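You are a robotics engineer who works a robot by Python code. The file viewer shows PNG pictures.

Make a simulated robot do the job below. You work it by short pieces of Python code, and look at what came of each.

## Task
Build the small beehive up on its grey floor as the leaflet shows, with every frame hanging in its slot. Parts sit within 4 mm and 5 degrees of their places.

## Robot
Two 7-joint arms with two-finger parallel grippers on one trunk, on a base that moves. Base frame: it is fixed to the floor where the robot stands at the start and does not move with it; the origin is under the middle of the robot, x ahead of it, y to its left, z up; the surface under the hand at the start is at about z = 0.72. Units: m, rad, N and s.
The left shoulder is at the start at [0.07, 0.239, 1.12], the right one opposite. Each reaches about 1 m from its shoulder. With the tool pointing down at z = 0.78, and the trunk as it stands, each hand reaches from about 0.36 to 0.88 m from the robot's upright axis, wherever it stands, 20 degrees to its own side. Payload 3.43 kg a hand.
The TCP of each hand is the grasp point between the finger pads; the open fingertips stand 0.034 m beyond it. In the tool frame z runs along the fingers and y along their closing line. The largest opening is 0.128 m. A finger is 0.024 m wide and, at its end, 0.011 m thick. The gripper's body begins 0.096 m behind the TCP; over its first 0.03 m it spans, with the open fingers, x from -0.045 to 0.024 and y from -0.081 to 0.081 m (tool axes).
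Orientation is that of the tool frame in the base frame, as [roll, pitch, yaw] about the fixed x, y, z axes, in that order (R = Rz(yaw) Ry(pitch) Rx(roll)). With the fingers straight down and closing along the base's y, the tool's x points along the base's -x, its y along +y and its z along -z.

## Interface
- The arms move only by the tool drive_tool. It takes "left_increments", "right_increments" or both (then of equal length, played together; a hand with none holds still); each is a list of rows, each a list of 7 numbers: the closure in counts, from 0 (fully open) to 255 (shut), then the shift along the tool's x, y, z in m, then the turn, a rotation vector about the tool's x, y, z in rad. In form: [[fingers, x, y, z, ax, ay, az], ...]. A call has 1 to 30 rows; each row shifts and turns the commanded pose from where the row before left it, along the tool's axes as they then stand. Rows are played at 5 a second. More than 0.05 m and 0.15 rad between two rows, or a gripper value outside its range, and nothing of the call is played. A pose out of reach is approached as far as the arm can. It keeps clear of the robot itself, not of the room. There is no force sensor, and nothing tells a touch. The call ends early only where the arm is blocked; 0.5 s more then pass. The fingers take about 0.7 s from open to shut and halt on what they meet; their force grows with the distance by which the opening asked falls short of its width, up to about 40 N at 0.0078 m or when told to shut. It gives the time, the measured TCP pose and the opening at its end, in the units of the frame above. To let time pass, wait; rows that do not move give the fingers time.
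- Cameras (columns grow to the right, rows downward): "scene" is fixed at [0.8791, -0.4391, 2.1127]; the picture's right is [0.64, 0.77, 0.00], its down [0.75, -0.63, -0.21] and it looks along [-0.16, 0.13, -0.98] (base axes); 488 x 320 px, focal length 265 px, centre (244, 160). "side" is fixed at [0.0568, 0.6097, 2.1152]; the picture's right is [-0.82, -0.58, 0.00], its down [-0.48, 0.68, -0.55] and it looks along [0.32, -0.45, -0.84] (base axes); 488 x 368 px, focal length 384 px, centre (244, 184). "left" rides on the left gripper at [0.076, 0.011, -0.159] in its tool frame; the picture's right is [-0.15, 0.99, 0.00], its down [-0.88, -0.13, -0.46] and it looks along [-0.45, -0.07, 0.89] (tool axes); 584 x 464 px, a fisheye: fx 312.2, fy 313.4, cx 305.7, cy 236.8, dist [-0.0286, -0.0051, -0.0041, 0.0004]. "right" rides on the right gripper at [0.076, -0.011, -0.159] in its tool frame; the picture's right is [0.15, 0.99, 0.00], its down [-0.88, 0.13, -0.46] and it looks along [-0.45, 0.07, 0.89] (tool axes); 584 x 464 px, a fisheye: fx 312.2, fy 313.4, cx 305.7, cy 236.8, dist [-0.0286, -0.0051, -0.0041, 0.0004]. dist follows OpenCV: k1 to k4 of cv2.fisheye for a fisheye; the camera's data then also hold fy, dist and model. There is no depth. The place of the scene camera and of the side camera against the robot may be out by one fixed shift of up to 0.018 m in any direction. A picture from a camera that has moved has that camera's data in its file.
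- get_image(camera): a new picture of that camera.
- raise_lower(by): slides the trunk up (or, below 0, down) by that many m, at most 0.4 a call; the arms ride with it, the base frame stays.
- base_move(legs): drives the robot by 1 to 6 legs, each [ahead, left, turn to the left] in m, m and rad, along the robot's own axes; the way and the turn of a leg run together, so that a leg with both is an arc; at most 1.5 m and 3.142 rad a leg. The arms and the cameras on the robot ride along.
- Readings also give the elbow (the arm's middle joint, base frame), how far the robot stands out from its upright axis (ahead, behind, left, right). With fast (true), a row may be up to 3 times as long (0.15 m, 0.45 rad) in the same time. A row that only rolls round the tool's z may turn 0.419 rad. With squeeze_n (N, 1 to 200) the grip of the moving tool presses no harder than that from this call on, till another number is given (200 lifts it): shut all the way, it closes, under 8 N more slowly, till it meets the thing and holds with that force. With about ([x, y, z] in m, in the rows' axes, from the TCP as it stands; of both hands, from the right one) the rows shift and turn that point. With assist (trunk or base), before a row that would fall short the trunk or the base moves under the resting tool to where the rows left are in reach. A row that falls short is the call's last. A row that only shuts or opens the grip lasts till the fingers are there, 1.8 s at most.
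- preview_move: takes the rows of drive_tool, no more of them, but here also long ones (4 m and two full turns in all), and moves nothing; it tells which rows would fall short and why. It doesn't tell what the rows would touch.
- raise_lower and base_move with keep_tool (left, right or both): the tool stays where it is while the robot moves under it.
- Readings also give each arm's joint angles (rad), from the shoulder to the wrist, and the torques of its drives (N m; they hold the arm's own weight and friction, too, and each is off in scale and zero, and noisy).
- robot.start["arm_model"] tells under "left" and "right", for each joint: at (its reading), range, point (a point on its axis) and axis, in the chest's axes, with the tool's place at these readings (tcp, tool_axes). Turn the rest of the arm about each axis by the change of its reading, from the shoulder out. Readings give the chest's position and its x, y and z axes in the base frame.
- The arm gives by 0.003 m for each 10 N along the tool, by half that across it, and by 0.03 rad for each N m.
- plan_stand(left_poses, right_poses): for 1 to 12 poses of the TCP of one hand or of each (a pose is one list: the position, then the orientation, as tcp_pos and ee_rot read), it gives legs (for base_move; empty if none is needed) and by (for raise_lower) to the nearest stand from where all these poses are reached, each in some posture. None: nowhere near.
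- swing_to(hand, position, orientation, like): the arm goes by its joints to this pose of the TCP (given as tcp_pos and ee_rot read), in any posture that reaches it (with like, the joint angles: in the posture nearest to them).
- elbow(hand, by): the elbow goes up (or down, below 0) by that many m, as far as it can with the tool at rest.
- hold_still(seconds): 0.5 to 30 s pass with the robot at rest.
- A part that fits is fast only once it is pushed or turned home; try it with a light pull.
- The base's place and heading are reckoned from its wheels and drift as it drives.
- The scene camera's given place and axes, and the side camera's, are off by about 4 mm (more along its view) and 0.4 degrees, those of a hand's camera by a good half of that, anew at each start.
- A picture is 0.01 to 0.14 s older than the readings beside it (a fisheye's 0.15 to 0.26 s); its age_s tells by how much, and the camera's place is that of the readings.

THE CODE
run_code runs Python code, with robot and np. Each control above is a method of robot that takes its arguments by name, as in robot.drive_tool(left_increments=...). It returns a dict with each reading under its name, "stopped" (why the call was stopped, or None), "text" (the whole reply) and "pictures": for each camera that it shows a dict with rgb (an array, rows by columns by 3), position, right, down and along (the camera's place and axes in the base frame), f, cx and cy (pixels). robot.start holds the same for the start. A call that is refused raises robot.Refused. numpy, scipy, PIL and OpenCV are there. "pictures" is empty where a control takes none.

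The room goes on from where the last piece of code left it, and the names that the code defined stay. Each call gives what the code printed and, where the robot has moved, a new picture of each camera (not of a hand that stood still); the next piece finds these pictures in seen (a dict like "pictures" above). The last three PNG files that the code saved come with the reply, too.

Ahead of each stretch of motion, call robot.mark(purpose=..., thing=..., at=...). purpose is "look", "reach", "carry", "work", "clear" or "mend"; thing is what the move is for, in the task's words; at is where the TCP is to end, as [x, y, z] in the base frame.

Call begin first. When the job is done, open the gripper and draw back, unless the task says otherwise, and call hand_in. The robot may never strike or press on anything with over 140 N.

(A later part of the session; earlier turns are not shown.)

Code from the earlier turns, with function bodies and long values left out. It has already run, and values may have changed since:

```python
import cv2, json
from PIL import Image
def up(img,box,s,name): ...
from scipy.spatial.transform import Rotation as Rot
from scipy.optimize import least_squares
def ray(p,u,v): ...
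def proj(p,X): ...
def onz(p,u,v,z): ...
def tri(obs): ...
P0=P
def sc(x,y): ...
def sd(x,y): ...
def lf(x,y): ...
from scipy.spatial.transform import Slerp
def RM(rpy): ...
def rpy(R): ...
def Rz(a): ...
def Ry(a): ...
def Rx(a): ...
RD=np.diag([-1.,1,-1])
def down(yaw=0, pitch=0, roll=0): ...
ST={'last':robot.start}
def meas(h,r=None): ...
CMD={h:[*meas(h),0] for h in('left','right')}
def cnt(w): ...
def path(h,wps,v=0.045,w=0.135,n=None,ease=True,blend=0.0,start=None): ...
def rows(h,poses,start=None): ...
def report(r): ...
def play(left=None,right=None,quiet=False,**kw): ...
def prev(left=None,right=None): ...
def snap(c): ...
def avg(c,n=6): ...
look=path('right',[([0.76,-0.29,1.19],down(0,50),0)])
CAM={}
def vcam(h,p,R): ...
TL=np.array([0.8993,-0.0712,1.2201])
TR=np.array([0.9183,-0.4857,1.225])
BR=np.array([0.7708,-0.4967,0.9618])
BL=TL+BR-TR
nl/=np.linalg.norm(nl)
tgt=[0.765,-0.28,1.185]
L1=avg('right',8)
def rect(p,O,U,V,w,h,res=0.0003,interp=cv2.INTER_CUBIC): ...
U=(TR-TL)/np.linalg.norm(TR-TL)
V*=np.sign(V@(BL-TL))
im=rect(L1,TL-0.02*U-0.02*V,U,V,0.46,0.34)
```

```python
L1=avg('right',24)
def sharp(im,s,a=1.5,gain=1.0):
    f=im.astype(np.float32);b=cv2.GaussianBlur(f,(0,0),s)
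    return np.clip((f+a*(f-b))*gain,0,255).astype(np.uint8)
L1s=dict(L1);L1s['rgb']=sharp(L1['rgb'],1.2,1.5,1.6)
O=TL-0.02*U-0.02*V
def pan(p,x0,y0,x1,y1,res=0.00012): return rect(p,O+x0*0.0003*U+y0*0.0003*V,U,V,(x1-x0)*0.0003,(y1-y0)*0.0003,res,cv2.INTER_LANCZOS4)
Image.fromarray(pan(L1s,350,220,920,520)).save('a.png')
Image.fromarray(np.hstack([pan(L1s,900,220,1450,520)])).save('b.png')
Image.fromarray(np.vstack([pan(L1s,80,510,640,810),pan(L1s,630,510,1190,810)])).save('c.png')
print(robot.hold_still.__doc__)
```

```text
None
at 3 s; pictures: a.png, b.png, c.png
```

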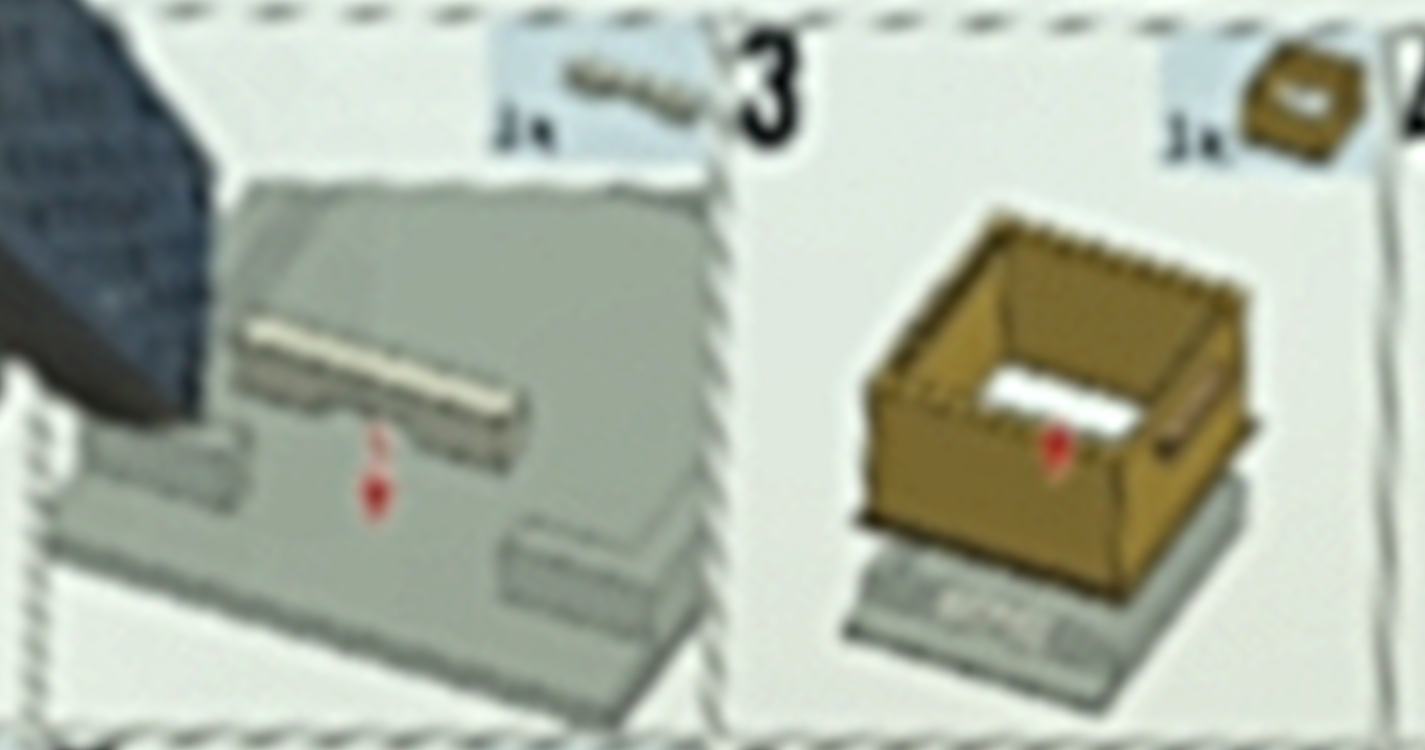

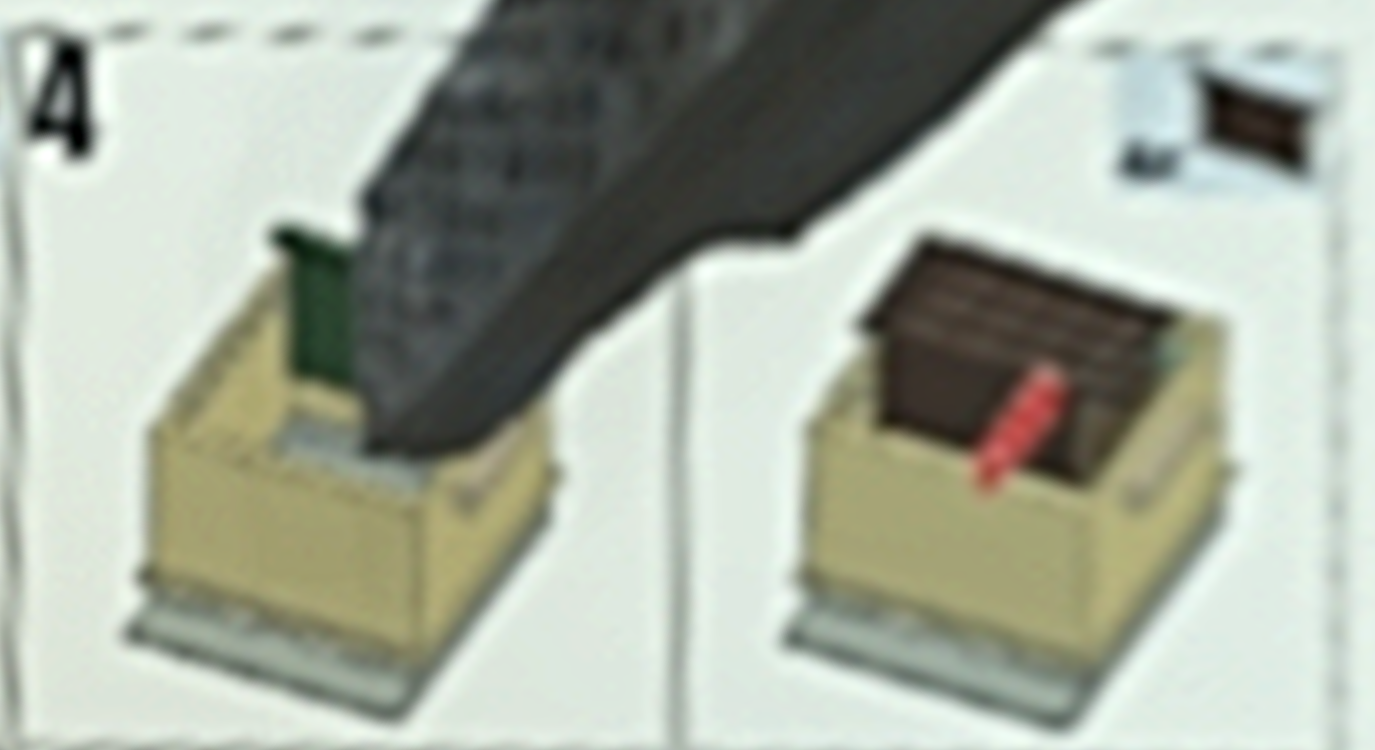

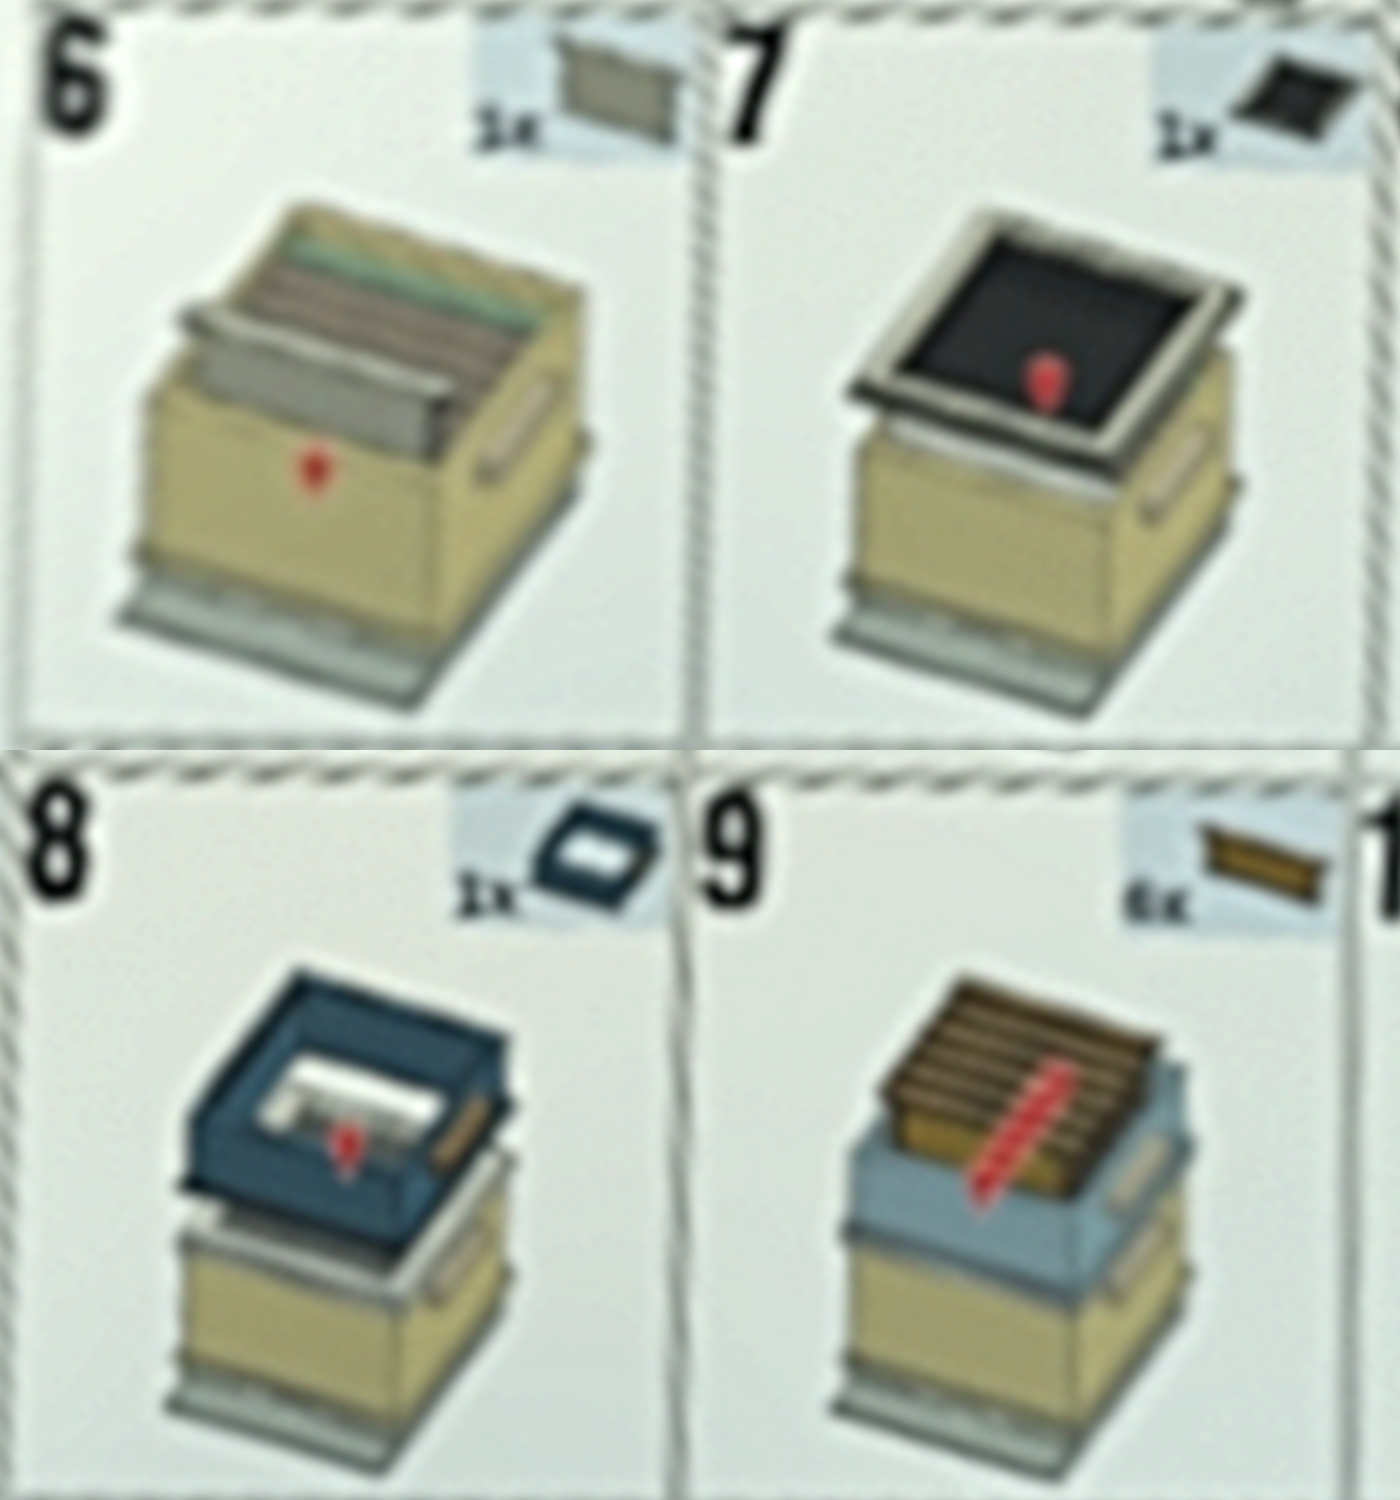

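```python
from PIL import ImageDraw
def crop(p,box,s,name=None,pts=None,segs=None,gain=1.0,sh=0.0,grid=10):
    x0,y0,x1,y1=box
    a=p['rgb']
    if sh or gain!=1: a=sharp(a,1.2,sh,gain)
    im=Image.fromarray(a[y0:y1,x0:x1]).resize((int((x1-x0)*s),int((y1-y0)*s)),Image.BICUBIC)
    d=ImageDraw.Draw(im)
    T=lambda uv:((uv[0]+0.5-x0)*s,(uv[1]+0.5-y0)*s)
    if grid:
        for u in range((x0//grid+1)*grid,x1,grid):
            X=T((u,0))[0];d.line([X,0,X,6],fill='yellow');d.text((X-8,7),str(u),fill='yellow')
        for v in range((y0//grid+1)*grid,y1,grid):
            Y=T((0,v))[1];d.line([0,Y,6,Y],fill='yellow');d.text((8,Y-5),str(v),fill='yellow')
    if segs is not None:
        for sg in segs:
            A,B=np.array(sg[0]),np.array(sg[1]);col=sg[2] if len(sg)>2 and isinstance(sg[2],str) else 'red'
            uv=proj(p,A+np.linspace(0,1,20)[:,None]*(B-A));d.line([T(q) for q in uv],fill=col,width=1)
    if pts is not None:
        for X in pts:
            u,v=T(proj(p,X) if len(X)==3 else X);d.ellipse([u-2,v-2,u+2,v+2],outline='cyan')
    if name: im.save(name)
    return im
S1=avg('scene',12);D1=avg('side',12);Lf1=avg('left',12)
print(L1['position'],vcam('right',*meas('right'))['position'])
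crop(P0['right'],(80,30,360,280),5,'a.png',gain=1.4,sh=0.8,grid=20)
crop(D1,(255,20,370,180),9,'b.png',gain=1.3)
crop(S1,(95,120,235,295),8,'c.png',gain=1.3)
```

```text
[ 0.5884 -0.297   1.217 ] [ 0.5883 -0.2973  1.2174]
at 3 s; pictures: a.png, b.png, c.png
```

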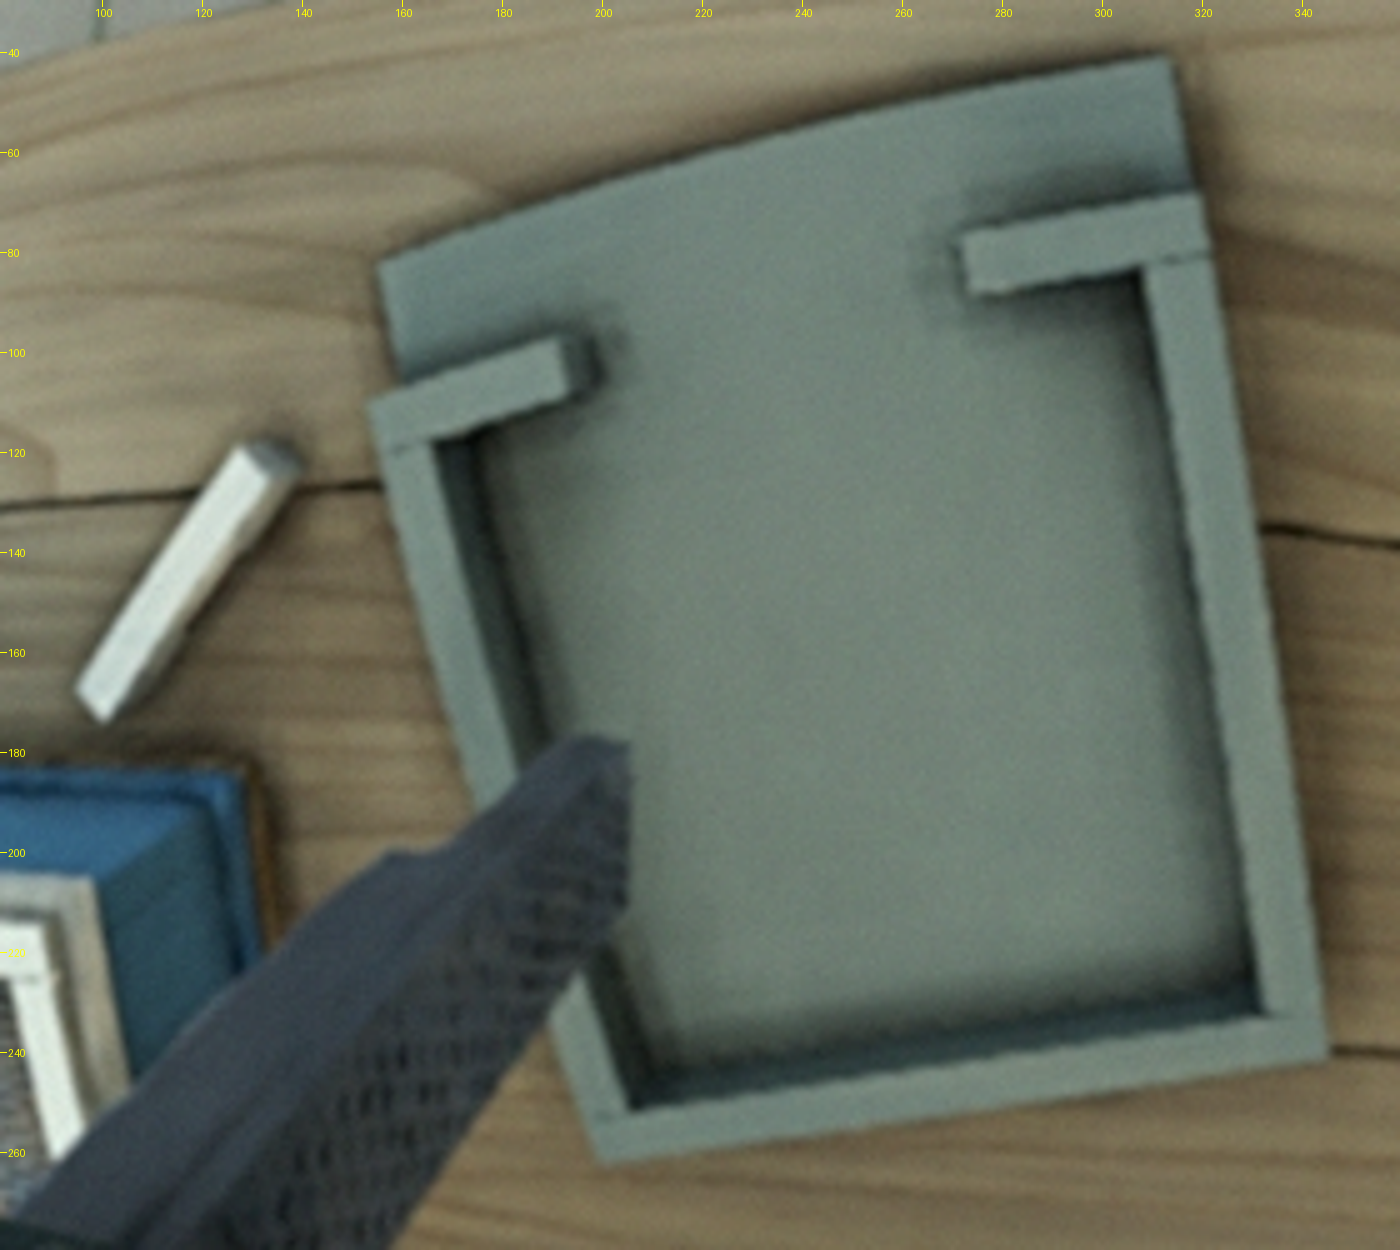

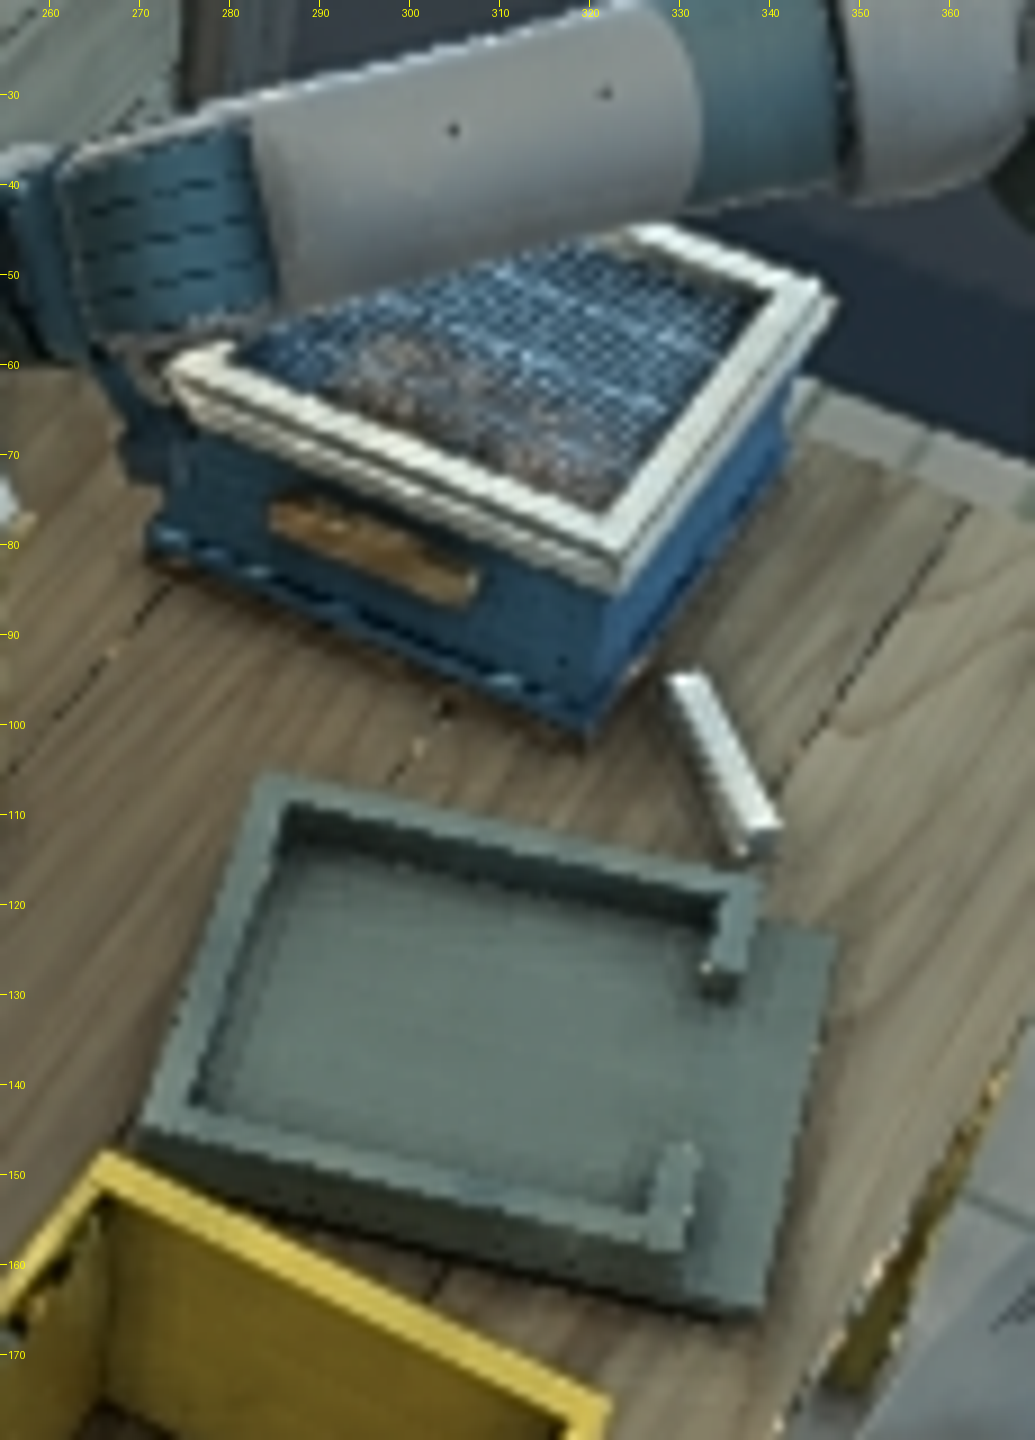

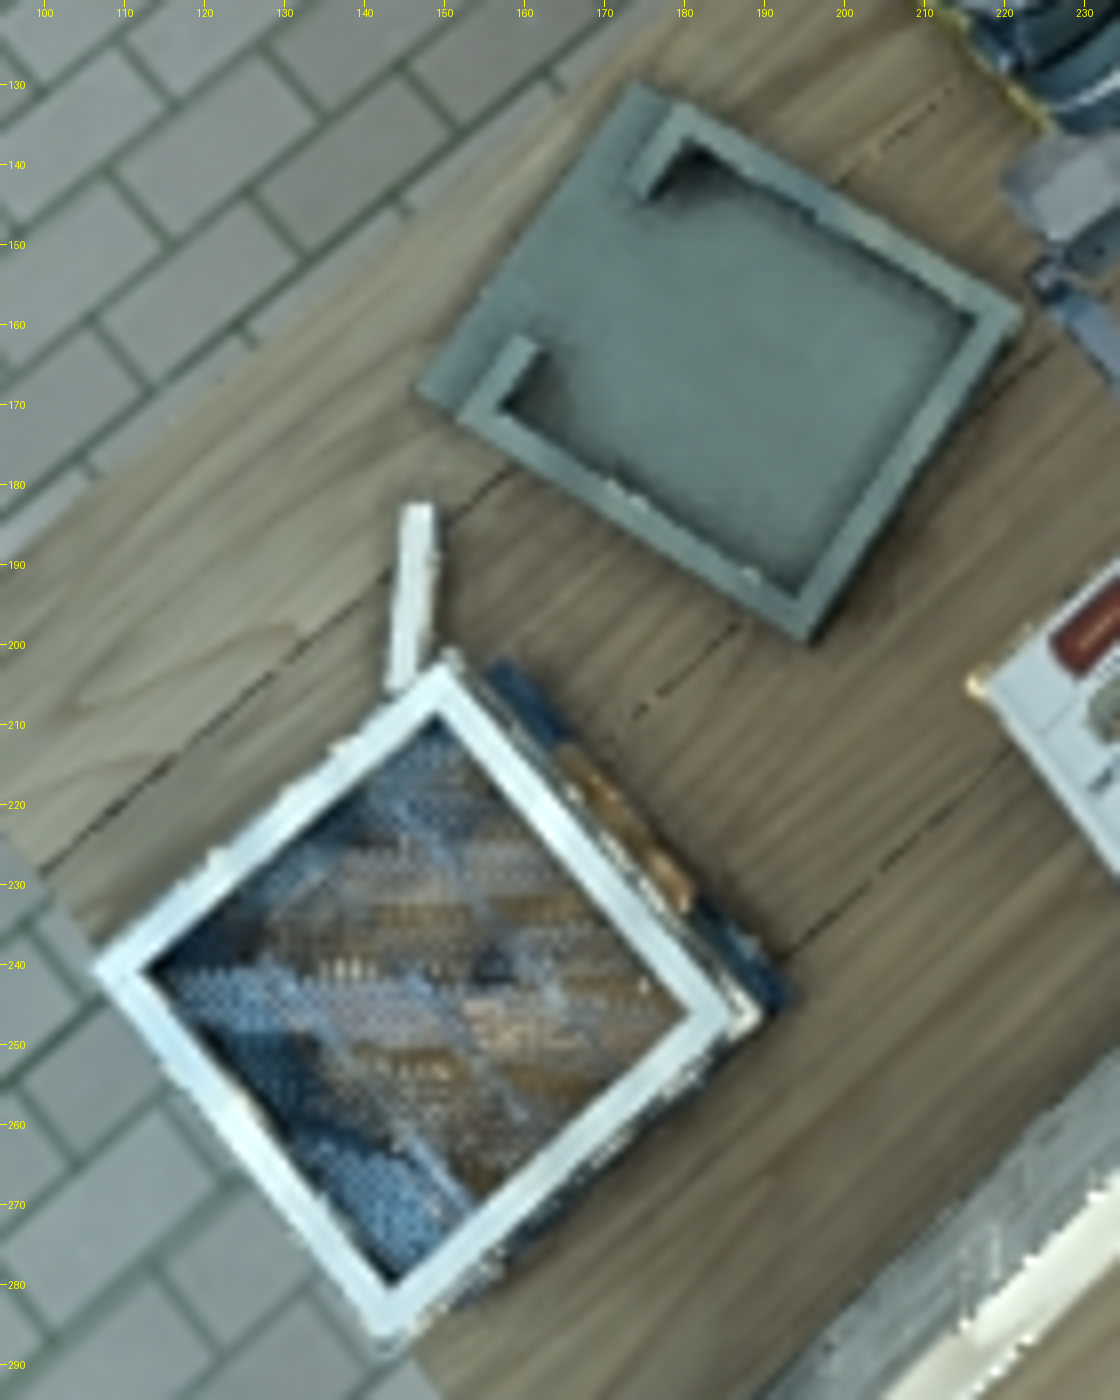

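```python
def cp(p,box,s): return lambda x,y:(p,box[0]+x/s-0.5,box[1]+y/s-0.5)
a=cp(P0['right'],(80,30),5);b=cp(D1,(255,20),9);c=cp(S1,(95,120),8)
pts={'rimFL':[a(1200,190),b(688,1250),c(680,100)],'rimFR':[a(366,403),b(765,875),c(455,415)],
'rimBL':[a(1330,1056),b(135,1125),c(1025,315)],'rimBR':[a(598,1165),b(257,770),c(808,642)],
'inFL':[a(1141,266),b(645,1213),c(690,140)],'inFR':[a(432,442),b(722,897),c(497,407)],
'inBL':[a(1262,1014),b(190,1103),c(978,320)],'inBR':[a(628,1110),b(287,800),c(797,598)],
'landL':[a(1169,55),b(762,1307),c(637,78)],'landR':[a(375,263),b(838,935),c(413,388)],
'blk1':[a(240,443),b(782,826),c(403,502)],'blk2':[a(268,466),b(748,830),c(434,503)],'blk3':[a(74,690),b(700,675),c(386,688)],'blk4':[a(103,723),b(666,679),c(415,690)]}
for k,v in pts.items():
    X,e=tri(v);print(k,X,e,'| fixed only',tri(v[1:])[0])
for z in(0.76,0.77,0.78):
    C=np.array([onz(*pts[k][0],z) for k in('rimFL','rimFR','rimBR','rimBL')])
    print(z,C.mean(0),np.linalg.norm(C-np.roll(C,1,0),axis=1),np.degrees(np.arctan2(*(C[3]-C[0])[1::-1])),np.degrees(np.arctan2(*(C[2]-C[1])[1::-1])))
```

```text
rimFL [ 0.3254 -0.4207  0.7861] [array([-0. ,  4.1]), array([0.2, 0.5]), array([-0.8, -0.4])] | fixed only [ 0.3287 -0.4201  0.7872]
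rimFR [ 0.404  -0.6531  0.7909] [array([-1.5,  5. ]), array([0.7, 0.9]), array([-0.3, -0.4])] | fixed only [ 0.4083 -0.6526  0.7949]
rimBL [ 0.5827 -0.3375  0.7736] [array([-0.7,  5.5]), array([1. , 1.5]), array([-0.4,  0.1])] | fixed only [ 0.5867 -0.3359  0.7835]
rimBR [ 0.6598 -0.5751  0.7767] [array([0.9, 5.4]), array([1.1, 1.6]), array([-0.7,  0.5])] | fixed only [ 0.6628 -0.569   0.7907]
inFL [ 0.3509 -0.4321  0.7829] [array([0.4, 5.7]), array([0.9, 0.6]), array([-0.7, -0.3])] | fixed only [ 0.3554 -0.4306  0.7856]
inFR [ 0.4158 -0.6308  0.7872] [array([-0.9,  5. ]), array([0.8, 0.9]), array([-0.4, -0.4])] | fixed only [ 0.4201 -0.6297  0.7914]
inBL [ 0.5674 -0.3628  0.7783] [array([-0.5,  4.8]), array([0.9, 1.3]), array([-0.3,  0.1])] | fixed only [ 0.5708 -0.3612  0.7866]
inBR [ 0.634  -0.5631  0.7797] [array([0.7, 5.6]), array([1.1, 1.6]), array([-0.6,  0.4])] | fixed only [ 0.6375 -0.5576  0.7931]
landL [ 0.2845 -0.4332  0.7595] [array([0.8, 4. ]), array([0.6, 0.3]), array([-0.7, -0.3])] | fixed only [ 0.2878 -0.4318  0.7605]
landR [ 0.3617 -0.6679  0.7609] [array([-1. ,  4.3]), array([0.8, 0.6]), array([-0.2, -0.5])] | fixed only [ 0.3657 -0.6678  0.7632]
blk1 [ 0.4196 -0.7155  0.7638] [array([-1.5,  4.5]), array([0.8, 1. ]), array([-0.1, -0.4])] | fixed only [ 0.4239 -0.7146  0.7689]
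blk2 [ 0.4309 -0.7024  0.7636] [array([-0.7,  6.7]), array([1.2, 1.2]), array([-0.6, -0.4])] | fixed only [ 0.4372 -0.6999  0.7702]
blk3 [ 0.5086 -0.7939  0.7605] [array([-0.7,  4.4]), array([1. , 1.1]), array([-0.2, -0.1])] | fixed only [ 0.5128 -0.7904  0.7688]
blk4 [ 0.5214 -0.7808  0.76  ] [array([-0.6,  4.9]), array([1.2, 1.2]), array([-0.2, -0. ])] | fixed only [ 0.526  -0.7767  0.7694]
0.76 [ 0.4893 -0.5011  0.76  ] [0.2755 0.2594 0.2741 0.2593] 18.05113171588109 18.064869258332983
0.77 [ 0.4863 -0.4997  0.77  ] [0.2694 0.2536 0.268  0.2536] 18.051131715881088 18.064869258332973
0.78 [ 0.4833 -0.4982  0.78  ] [0.2633 0.2479 0.262  0.2478] 18.05113171588109 18.06486925833299
at 3 s; pictures: none, as the robot has not moved
```

```python
crop(Lf1,(180,80,560,330),4,'a.png',gain=1.3,sh=0.8,grid=20)
crop(S1,(240,30,390,160),10,'b.png',gain=1.3)
crop(Lf1,(30,0,300,190),5.5,'c.png',gain=1.3,sh=0.8,grid=20)
print(Lf1['position'],P0['left']['position'])
```

```text
[0.5126 0.0863 1.2397] [0.5127 0.0859 1.2394]
at 3 s; pictures: a.png, b.png, c.png
```

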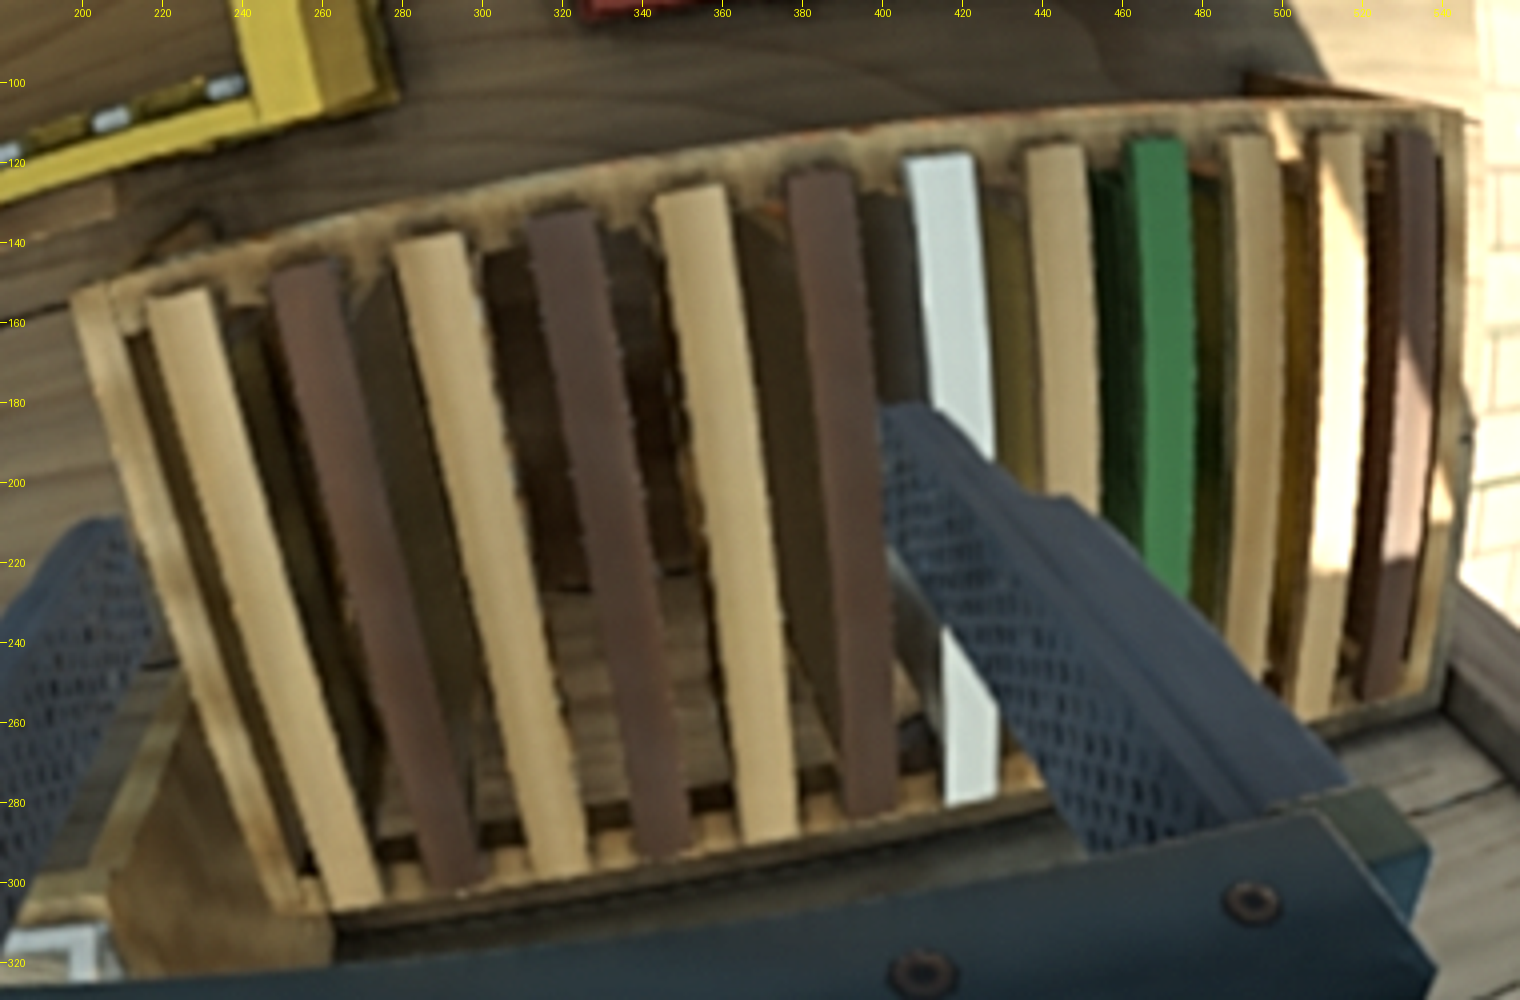

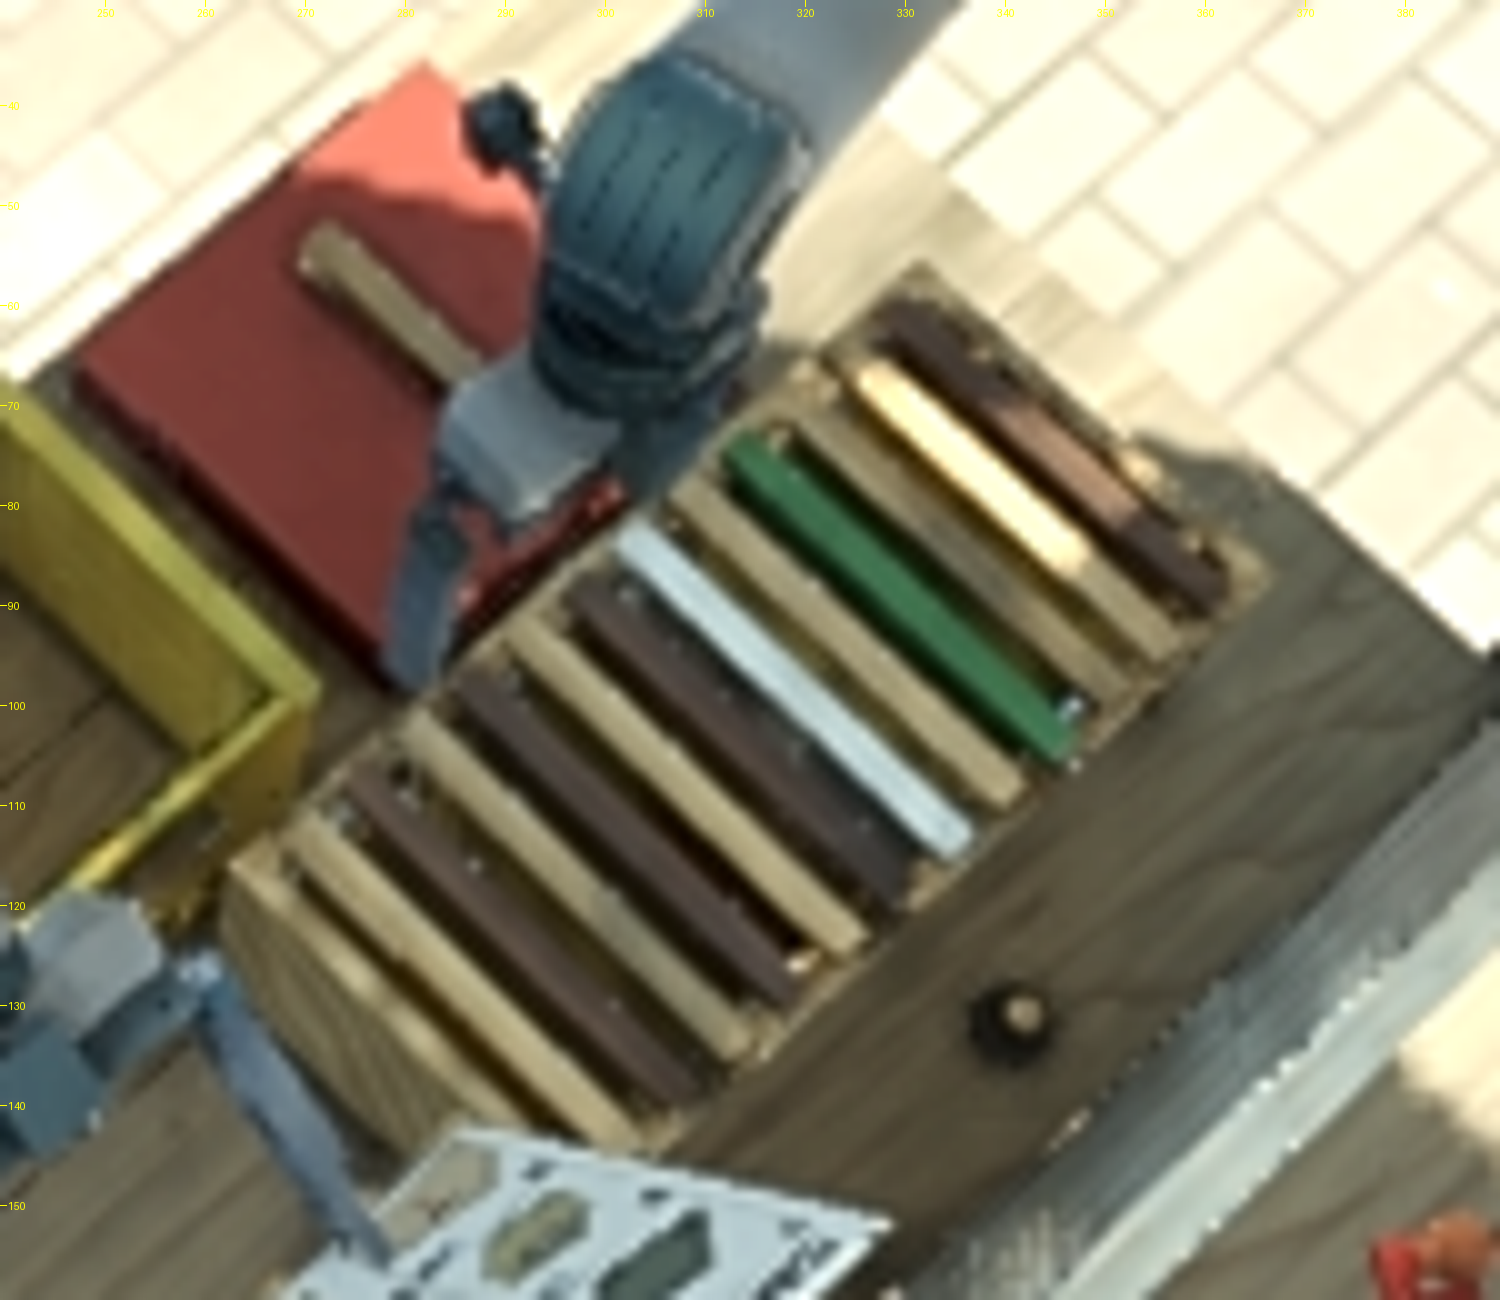

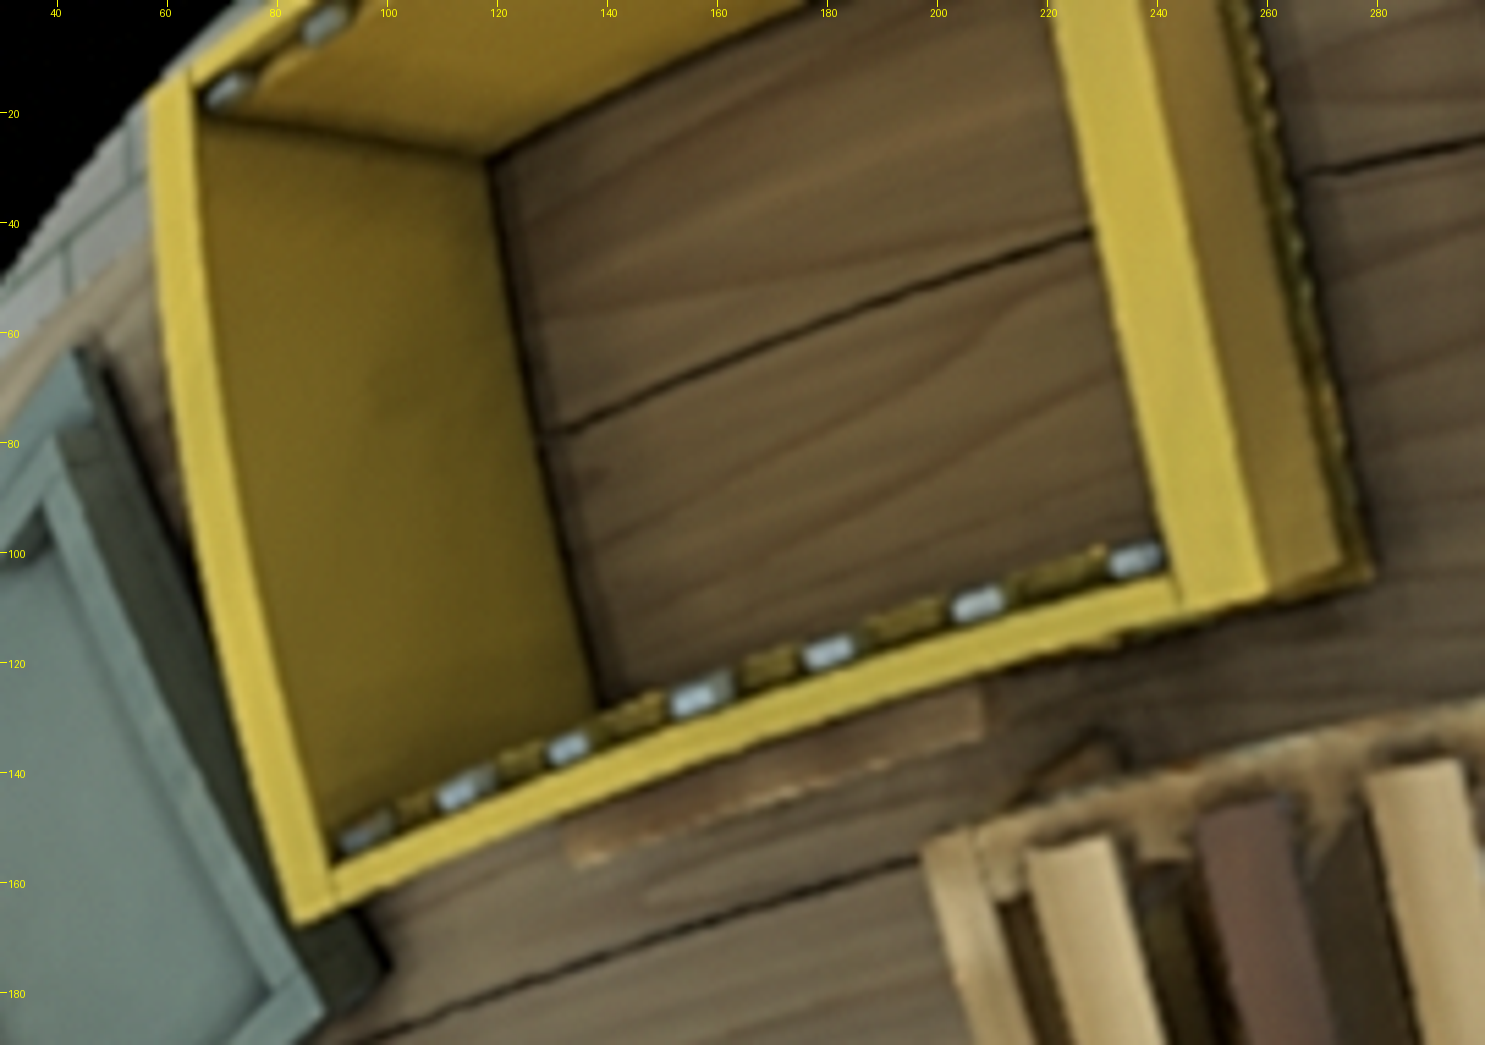

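```python
a=cp(Lf1,(180,80),4);b=cp(S1,(240,30),10);c=cp(Lf1,(30,0),5.5)
print('white near',tri([a(938,155),b(628,530)]));print('white far',tri([a(972,801),b(962,848)]))
print('f4 far',tri([a(772,840),b(855,945)]))
near=[(178,294),(302,263),(429,235),(560,212),(690,189),(818,171),(938,155),(1054,146),(1156,139),(1250,134),(1334,131),(1410,130)]
far=[(358,906),(456,889),(558,875),(663,857),(772,840),(872,817),(972,801),None,None,None,None,(1378,697)]
for z in(0.88,0.89):
    print(z)
    for n,f in zip(near,far):
        A=onz(*a(*n),z)
        if f: B=onz(*a(*f),z);print(A,B,np.linalg.norm(B-A).round(4),np.degrees(np.arctan2(*(B-A)[1::-1])).round(2))
        else: print(A)
print('plug',onz(*b(1010,1025),0.735),onz(*b(1022,1014),0.77))
print('roof',[onz(*b(*q),0.765) for q in[(72,360),(425,62),(405,690)]],onz(*b(312,242),0.79))
T=[onz(*c(*q),0.875) for q in[(365,832),(460,792),(568,748),(694,698),(828,652),(978,603),(1134,559)]]
print(np.array(T),np.linalg.norm(np.diff(T,axis=0),axis=1))
for z in(0.88,0.89): print([onz(*c(*q),z) for q in[(147,100),(298,924),(1270,594),(1182,606),(1168,575),(328,872)]])
```

```text
white near (array([0.5586, 0.2109, 0.8825]), [array([1.9, 0.8]), array([-0.5,  0.2])])
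white far (array([0.7904, 0.2227, 0.8806]), [array([1.2, 0.4]), array([-0.3,  0.2])])
f4 far (array([0.7927, 0.1457, 0.8828]), [array([1.7, 0.7]), array([-0.5,  0.2])])
0.88
[ 0.5693 -0.0201  0.88  ] [ 0.8004 -0.0113  0.88  ] 0.2313 2.2
[0.5672 0.0188 0.88  ] [0.7971 0.0265 0.88  ] 0.2301 1.93
[0.5652 0.0568 0.88  ] [0.7961 0.0645 0.88  ] 0.231 1.9
[0.5641 0.095  0.88  ] [0.794  0.1033 0.88  ] 0.2301 2.06
[0.5619 0.1331 0.88  ] [0.7932 0.1437 0.88  ] 0.2316 2.61
[0.5601 0.1716 0.88  ] [0.7896 0.1816 0.88  ] 0.2298 2.51
[0.5577 0.2093 0.88  ] [0.7898 0.221  0.88  ] 0.2324 2.87
[0.5564 0.2483 0.88  ]
[0.5546 0.2856 0.88  ]
[0.5526 0.3234 0.88  ]
[0.5505 0.3609 0.88  ]
[0.5483 0.3988 0.88  ] [0.7777 0.4121 0.88  ] 0.2298 3.31
0.89
[ 0.5677 -0.0172  0.89  ] [ 0.7924 -0.0085  0.89  ] 0.2249 2.2
[0.5656 0.0207 0.89  ] [0.7892 0.0282 0.89  ] 0.2237 1.93
[0.5638 0.0576 0.89  ] [0.7882 0.0651 0.89  ] 0.2246 1.9
[0.5626 0.0948 0.89  ] [0.7862 0.1028 0.89  ] 0.2237 2.06
[0.5605 0.1318 0.89  ] [0.7854 0.1421 0.89  ] 0.2251 2.61
[0.5588 0.1692 0.89  ] [0.7819 0.179  0.89  ] 0.2234 2.51
[0.5565 0.2059 0.89  ] [0.7821 0.2172 0.89  ] 0.226 2.87
[0.5552 0.2438 0.89  ]
[0.5535 0.2801 0.89  ]
[0.5515 0.3168 0.89  ]
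[0.5494 0.3533 0.89  ]
[0.5473 0.3901 0.89  ] [0.7703 0.403  0.89  ] 0.2234 3.31
plug [0.8704 0.252  0.735 ] [0.8703 0.2436 0.77  ]
roof [array([0.2512, 0.1069, 0.765 ]), array([0.2364, 0.3857, 0.765 ]), array([0.5208, 0.1178, 0.765 ])] [0.2931 0.2462 0.79  ]
[[ 0.5204 -0.2113  0.875 ]
 [ 0.5194 -0.1767  0.875 ]
 [ 0.518  -0.1413  0.875 ]
 [ 0.516  -0.1039  0.875 ]
 [ 0.5145 -0.068   0.875 ]
 [ 0.5125 -0.0309  0.875 ]
 [ 0.5109  0.0049  0.875 ]] [0.0346 0.0355 0.0374 0.036  0.0371 0.0359]
[array([ 0.2808, -0.2528,  0.88  ]), array([ 0.5369, -0.24  ,  0.88  ]), array([0.5242, 0.033 , 0.88  ]), array([0.5231, 0.0143, 0.88  ]), array([0.5159, 0.0126, 0.88  ]), array([ 0.5267, -0.2238,  0.88  ])]
[array([ 0.2873, -0.2434,  0.89  ]), array([ 0.5362, -0.2309,  0.89  ]), array([0.5239, 0.0345, 0.89  ]), array([0.5228, 0.0163, 0.89  ]), array([0.5158, 0.0146, 0.89  ]), array([ 0.5263, -0.2152,  0.89  ])]
at 3 s; pictures: none, as the robot has not moved
```

```python
AM=robot.start['arm_model']
def fk(h,q,full=False):
    m=AM[h];R=np.eye(3);t=np.zeros(3);pts=[];axs=[]
    for i in range(7):
        ax=np.array(m['axis'][i]);ax=ax/np.linalg.norm(ax);p=np.array(m['point'][i])
        pts.append(R@p+t);axs.append(R@ax)
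        Ri=Rot.from_rotvec(ax*(q[i]-m['at'][i])).as_matrix()
        t=t+R@(p-Ri@p);R=R@Ri
    T=R@np.array(m['tcp'])+t;Rt=R@np.array(m['tool_axes']).T
    return (T,Rt,np.array(pts),np.array(axs)) if full else (T,Rt)
def ik(h,p,R,chest,q0,yaw=0,reg=0.002):
    C=Rz(yaw);pl=C.T@(np.array(p)-chest);Rl=C.T@R
    rg=np.array(AM[h]['range']);q0=np.clip(q0,rg[:,0]+0.031,rg[:,1]-0.031)
    def f(q):
        T,Rt=fk(h,q);return np.r_[T-pl,0.3*Rot.from_matrix(Rt@Rl.T).as_rotvec(),reg*(q-q0)]
    s=least_squares(f,q0,bounds=(rg[:,0]+0.03,rg[:,1]-0.03))
    return s.x,np.linalg.norm(s.fun[:6])
qL=np.array(ST['last']['left_joint angles']);qR=np.array(ST['last']['right_joint angles'])
print(fk('right',qR)[0]+ST['last']['chest position'],meas('right')[0])
LP={'f11':([0.663,0.405,0.895],2.5),'f11up':([0.663,0.405,1.06],2.5),'f0':([0.685,-0.016,0.895],2.5),'back':([0.57,-0.47,0.93],-72),'backup':([0.57,-0.47,1.10],-72),'front':([0.40,-0.527,0.93],-72),'sback':([0.57,-0.47,1.17],-72),'boxL':([0.40,0.02,0.87],2.7),'boxL2':([0.603,-0.458,0.91],-72),'roof':([0.38,0.25,0.79],3),'roof2':([0.483,-0.498,1.12],-72)}
RP={'blk':([0.46,-0.75,0.765],-41),'blk2':([0.365,-0.537,0.79],-72),'boxR':([0.41,-0.23,0.87],2.7),'boxR2':([0.363,-0.537,0.91],-72),'blueL':([0.68,-0.71,0.86],0),'blueN':([0.56,-0.83,0.86],-90)}
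for ch in([0.004,-0.22,1.12],[0.044,-0.22,1.18],[0.064,-0.22,1.2]):
    print(ch)
    for h,PP,q0 in(('left',LP,qL),('right',RP,np.array(AM['right']['at']))):
        for k,(p,y) in PP.items():
            q,e=ik(h,p,down(y),np.array(ch),q0);print('  ',k,round(e*1e3,1),q.round(2))
```

```text
[ 0.7578 -0.2773  1.1943] [ 0.7617 -0.2794  1.1883]
[0.004, -0.22, 1.12]
   f11 25.1 [ 1.63  1.05 -1.65  1.13 -1.57  1.54 -2.97]
   f11up 36.3 [ 1.88  1.01 -1.61  1.07 -1.57  1.81 -2.97]
   f0 0.0 [ 1.5   0.57 -1.43  1.46 -1.64  1.67 -2.21]
   back 13.6 [ 1.62 -0.31 -1.51  1.09 -1.57  1.63 -2.97]
   backup 29.3 [ 1.79 -0.34 -1.22  1.   -1.57  1.88 -2.97]
   front 22.0 [ 1.7  -0.37 -1.57  1.45 -1.44  1.49 -2.58]
   sback 42.8 [ 1.87 -0.36 -1.12  0.93 -1.57  1.96 -2.97]
   boxL 0.0 [ 1.38  0.95 -1.4   2.46 -1.62  1.67 -1.6 ]
   boxL2 30.1 [ 1.61 -0.27 -1.57  1.1  -1.57  1.56 -2.97]
   roof 0.0 [ 1.35  1.53 -1.65  2.25 -1.77  1.35 -2.35]
   roof2 5.1 [ 2.08 -0.37 -1.56  1.04 -1.07  1.65 -2.97]
   blk 0.0 [-0.8   2.04  0.11  1.91  1.7  -0.78  1.22]
   blk2 1.1 [-1.07  2.14  0.55  2.48  1.25 -1.01  2.69]
   boxR 113.7 [-1.12  2.54  1.09  2.39  1.66 -0.96  1.64]
   boxR2 13.1 [-0.51  2.39  0.22  2.48  1.78 -0.78  2.38]
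   blueL 0.0 [-1.1   2.42  0.48  1.25  2.24 -1.04  0.15]
   blueN 0.0 [-0.79  2.26  0.05  1.46  2.3  -0.89  1.51]
[0.044, -0.22, 1.18]
   f11 12.1 [ 1.52  1.13 -1.64  1.23 -1.57  1.45 -2.97]
   f11up 16.1 [ 1.77  1.11 -1.57  1.21 -1.57  1.77 -2.97]
   f0 0.0 [ 1.41  0.63 -1.46  1.62 -1.7   1.6  -2.11]
   back 0.0 [ 1.51 -0.3  -1.54  1.19 -1.64  1.6  -2.91]
   backup 0.0 [ 1.75 -0.33 -1.35  1.09 -1.49  1.8  -2.95]
   front 28.8 [ 1.51 -0.37 -1.57  1.56 -1.63  1.53 -2.47]
   sback 5.6 [ 1.8  -0.37 -1.18  1.   -1.56  1.94 -2.97]
   boxL 17.2 [ 1.24  0.96 -1.47  2.48 -1.78  1.61 -1.59]
   boxL2 6.0 [ 1.54 -0.28 -1.64  1.13 -1.57  1.5  -2.97]
   roof 0.0 [ 1.25  1.56 -1.77  2.28 -1.93  1.19 -2.29]
   roof2 0.1 [ 1.87 -0.37 -1.4   1.24 -1.32  1.71 -2.75]
   blk 0.0 [-0.94  1.94  0.16  1.95  1.48 -0.74  1.34]
   blk2 12.5 [-1.12  2.31  0.26  2.48  0.92 -0.76  2.97]
   boxR 137.5 [-1.12  2.54  0.94  2.48  1.49 -0.83  1.74]
   boxR2 42.4 [-0.76  2.2   0.34  2.48  1.57 -0.91  2.48]
   blueL 0.0 [-1.12  2.37  0.43  1.41  2.15 -0.89  0.23]
   blueN 0.0 [-0.82  2.21 -0.01  1.57  2.22 -0.74  1.56]
[0.064, -0.22, 1.2]
   f11 6.9 [ 1.48  1.17 -1.64  1.28 -1.57  1.42 -2.97]
   f11up 8.6 [ 1.73  1.16 -1.54  1.27 -1.57  1.75 -2.97]
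   f0 0.0 [ 1.38  0.65 -1.47  1.69 -1.72  1.57 -2.07]
   back 0.0 [ 1.48 -0.29 -1.56  1.25 -1.66  1.58 -2.85]
   backup 0.0 [ 1.71 -0.32 -1.36  1.19 -1.5   1.78 -2.87]
   front 32.7 [ 1.44 -0.37 -1.57  1.6  -1.69  1.56 -2.43]
   sback 0.0 [ 1.82 -0.34 -1.29  1.08 -1.45  1.86 -2.92]
   boxL 28.1 [ 1.19  0.96 -1.51  2.48 -1.84  1.59 -1.58]
   boxL2 0.0 [ 1.46 -0.28 -1.58  1.17 -1.67  1.55 -2.95]
   roof 0.0 [ 1.21  1.57 -1.82  2.3  -2.    1.13 -2.26]
   roof2 0.1 [ 1.82 -0.37 -1.4   1.32 -1.36  1.71 -2.67]
   blk 0.0 [-0.07  1.31 -0.28  1.97  1.19 -1.37  1.18]
   blk2 27.9 [-1.12  2.29  0.19  2.48  0.86 -0.71  2.97]
   boxR 148.3 [-1.12  2.54  0.88  2.48  1.48 -0.79  1.73]
   boxR2 54.5 [-0.84  2.15  0.36  2.48  1.5  -0.93  2.5 ]
   blueL 0.0 [-1.12  2.35  0.4   1.47  2.1  -0.83  0.28]
   blueN 0.0 [-0.82  2.19 -0.05  1.62  2.17 -0.68  1.59]
at 3 s; pictures: none, as the robot has not moved
```

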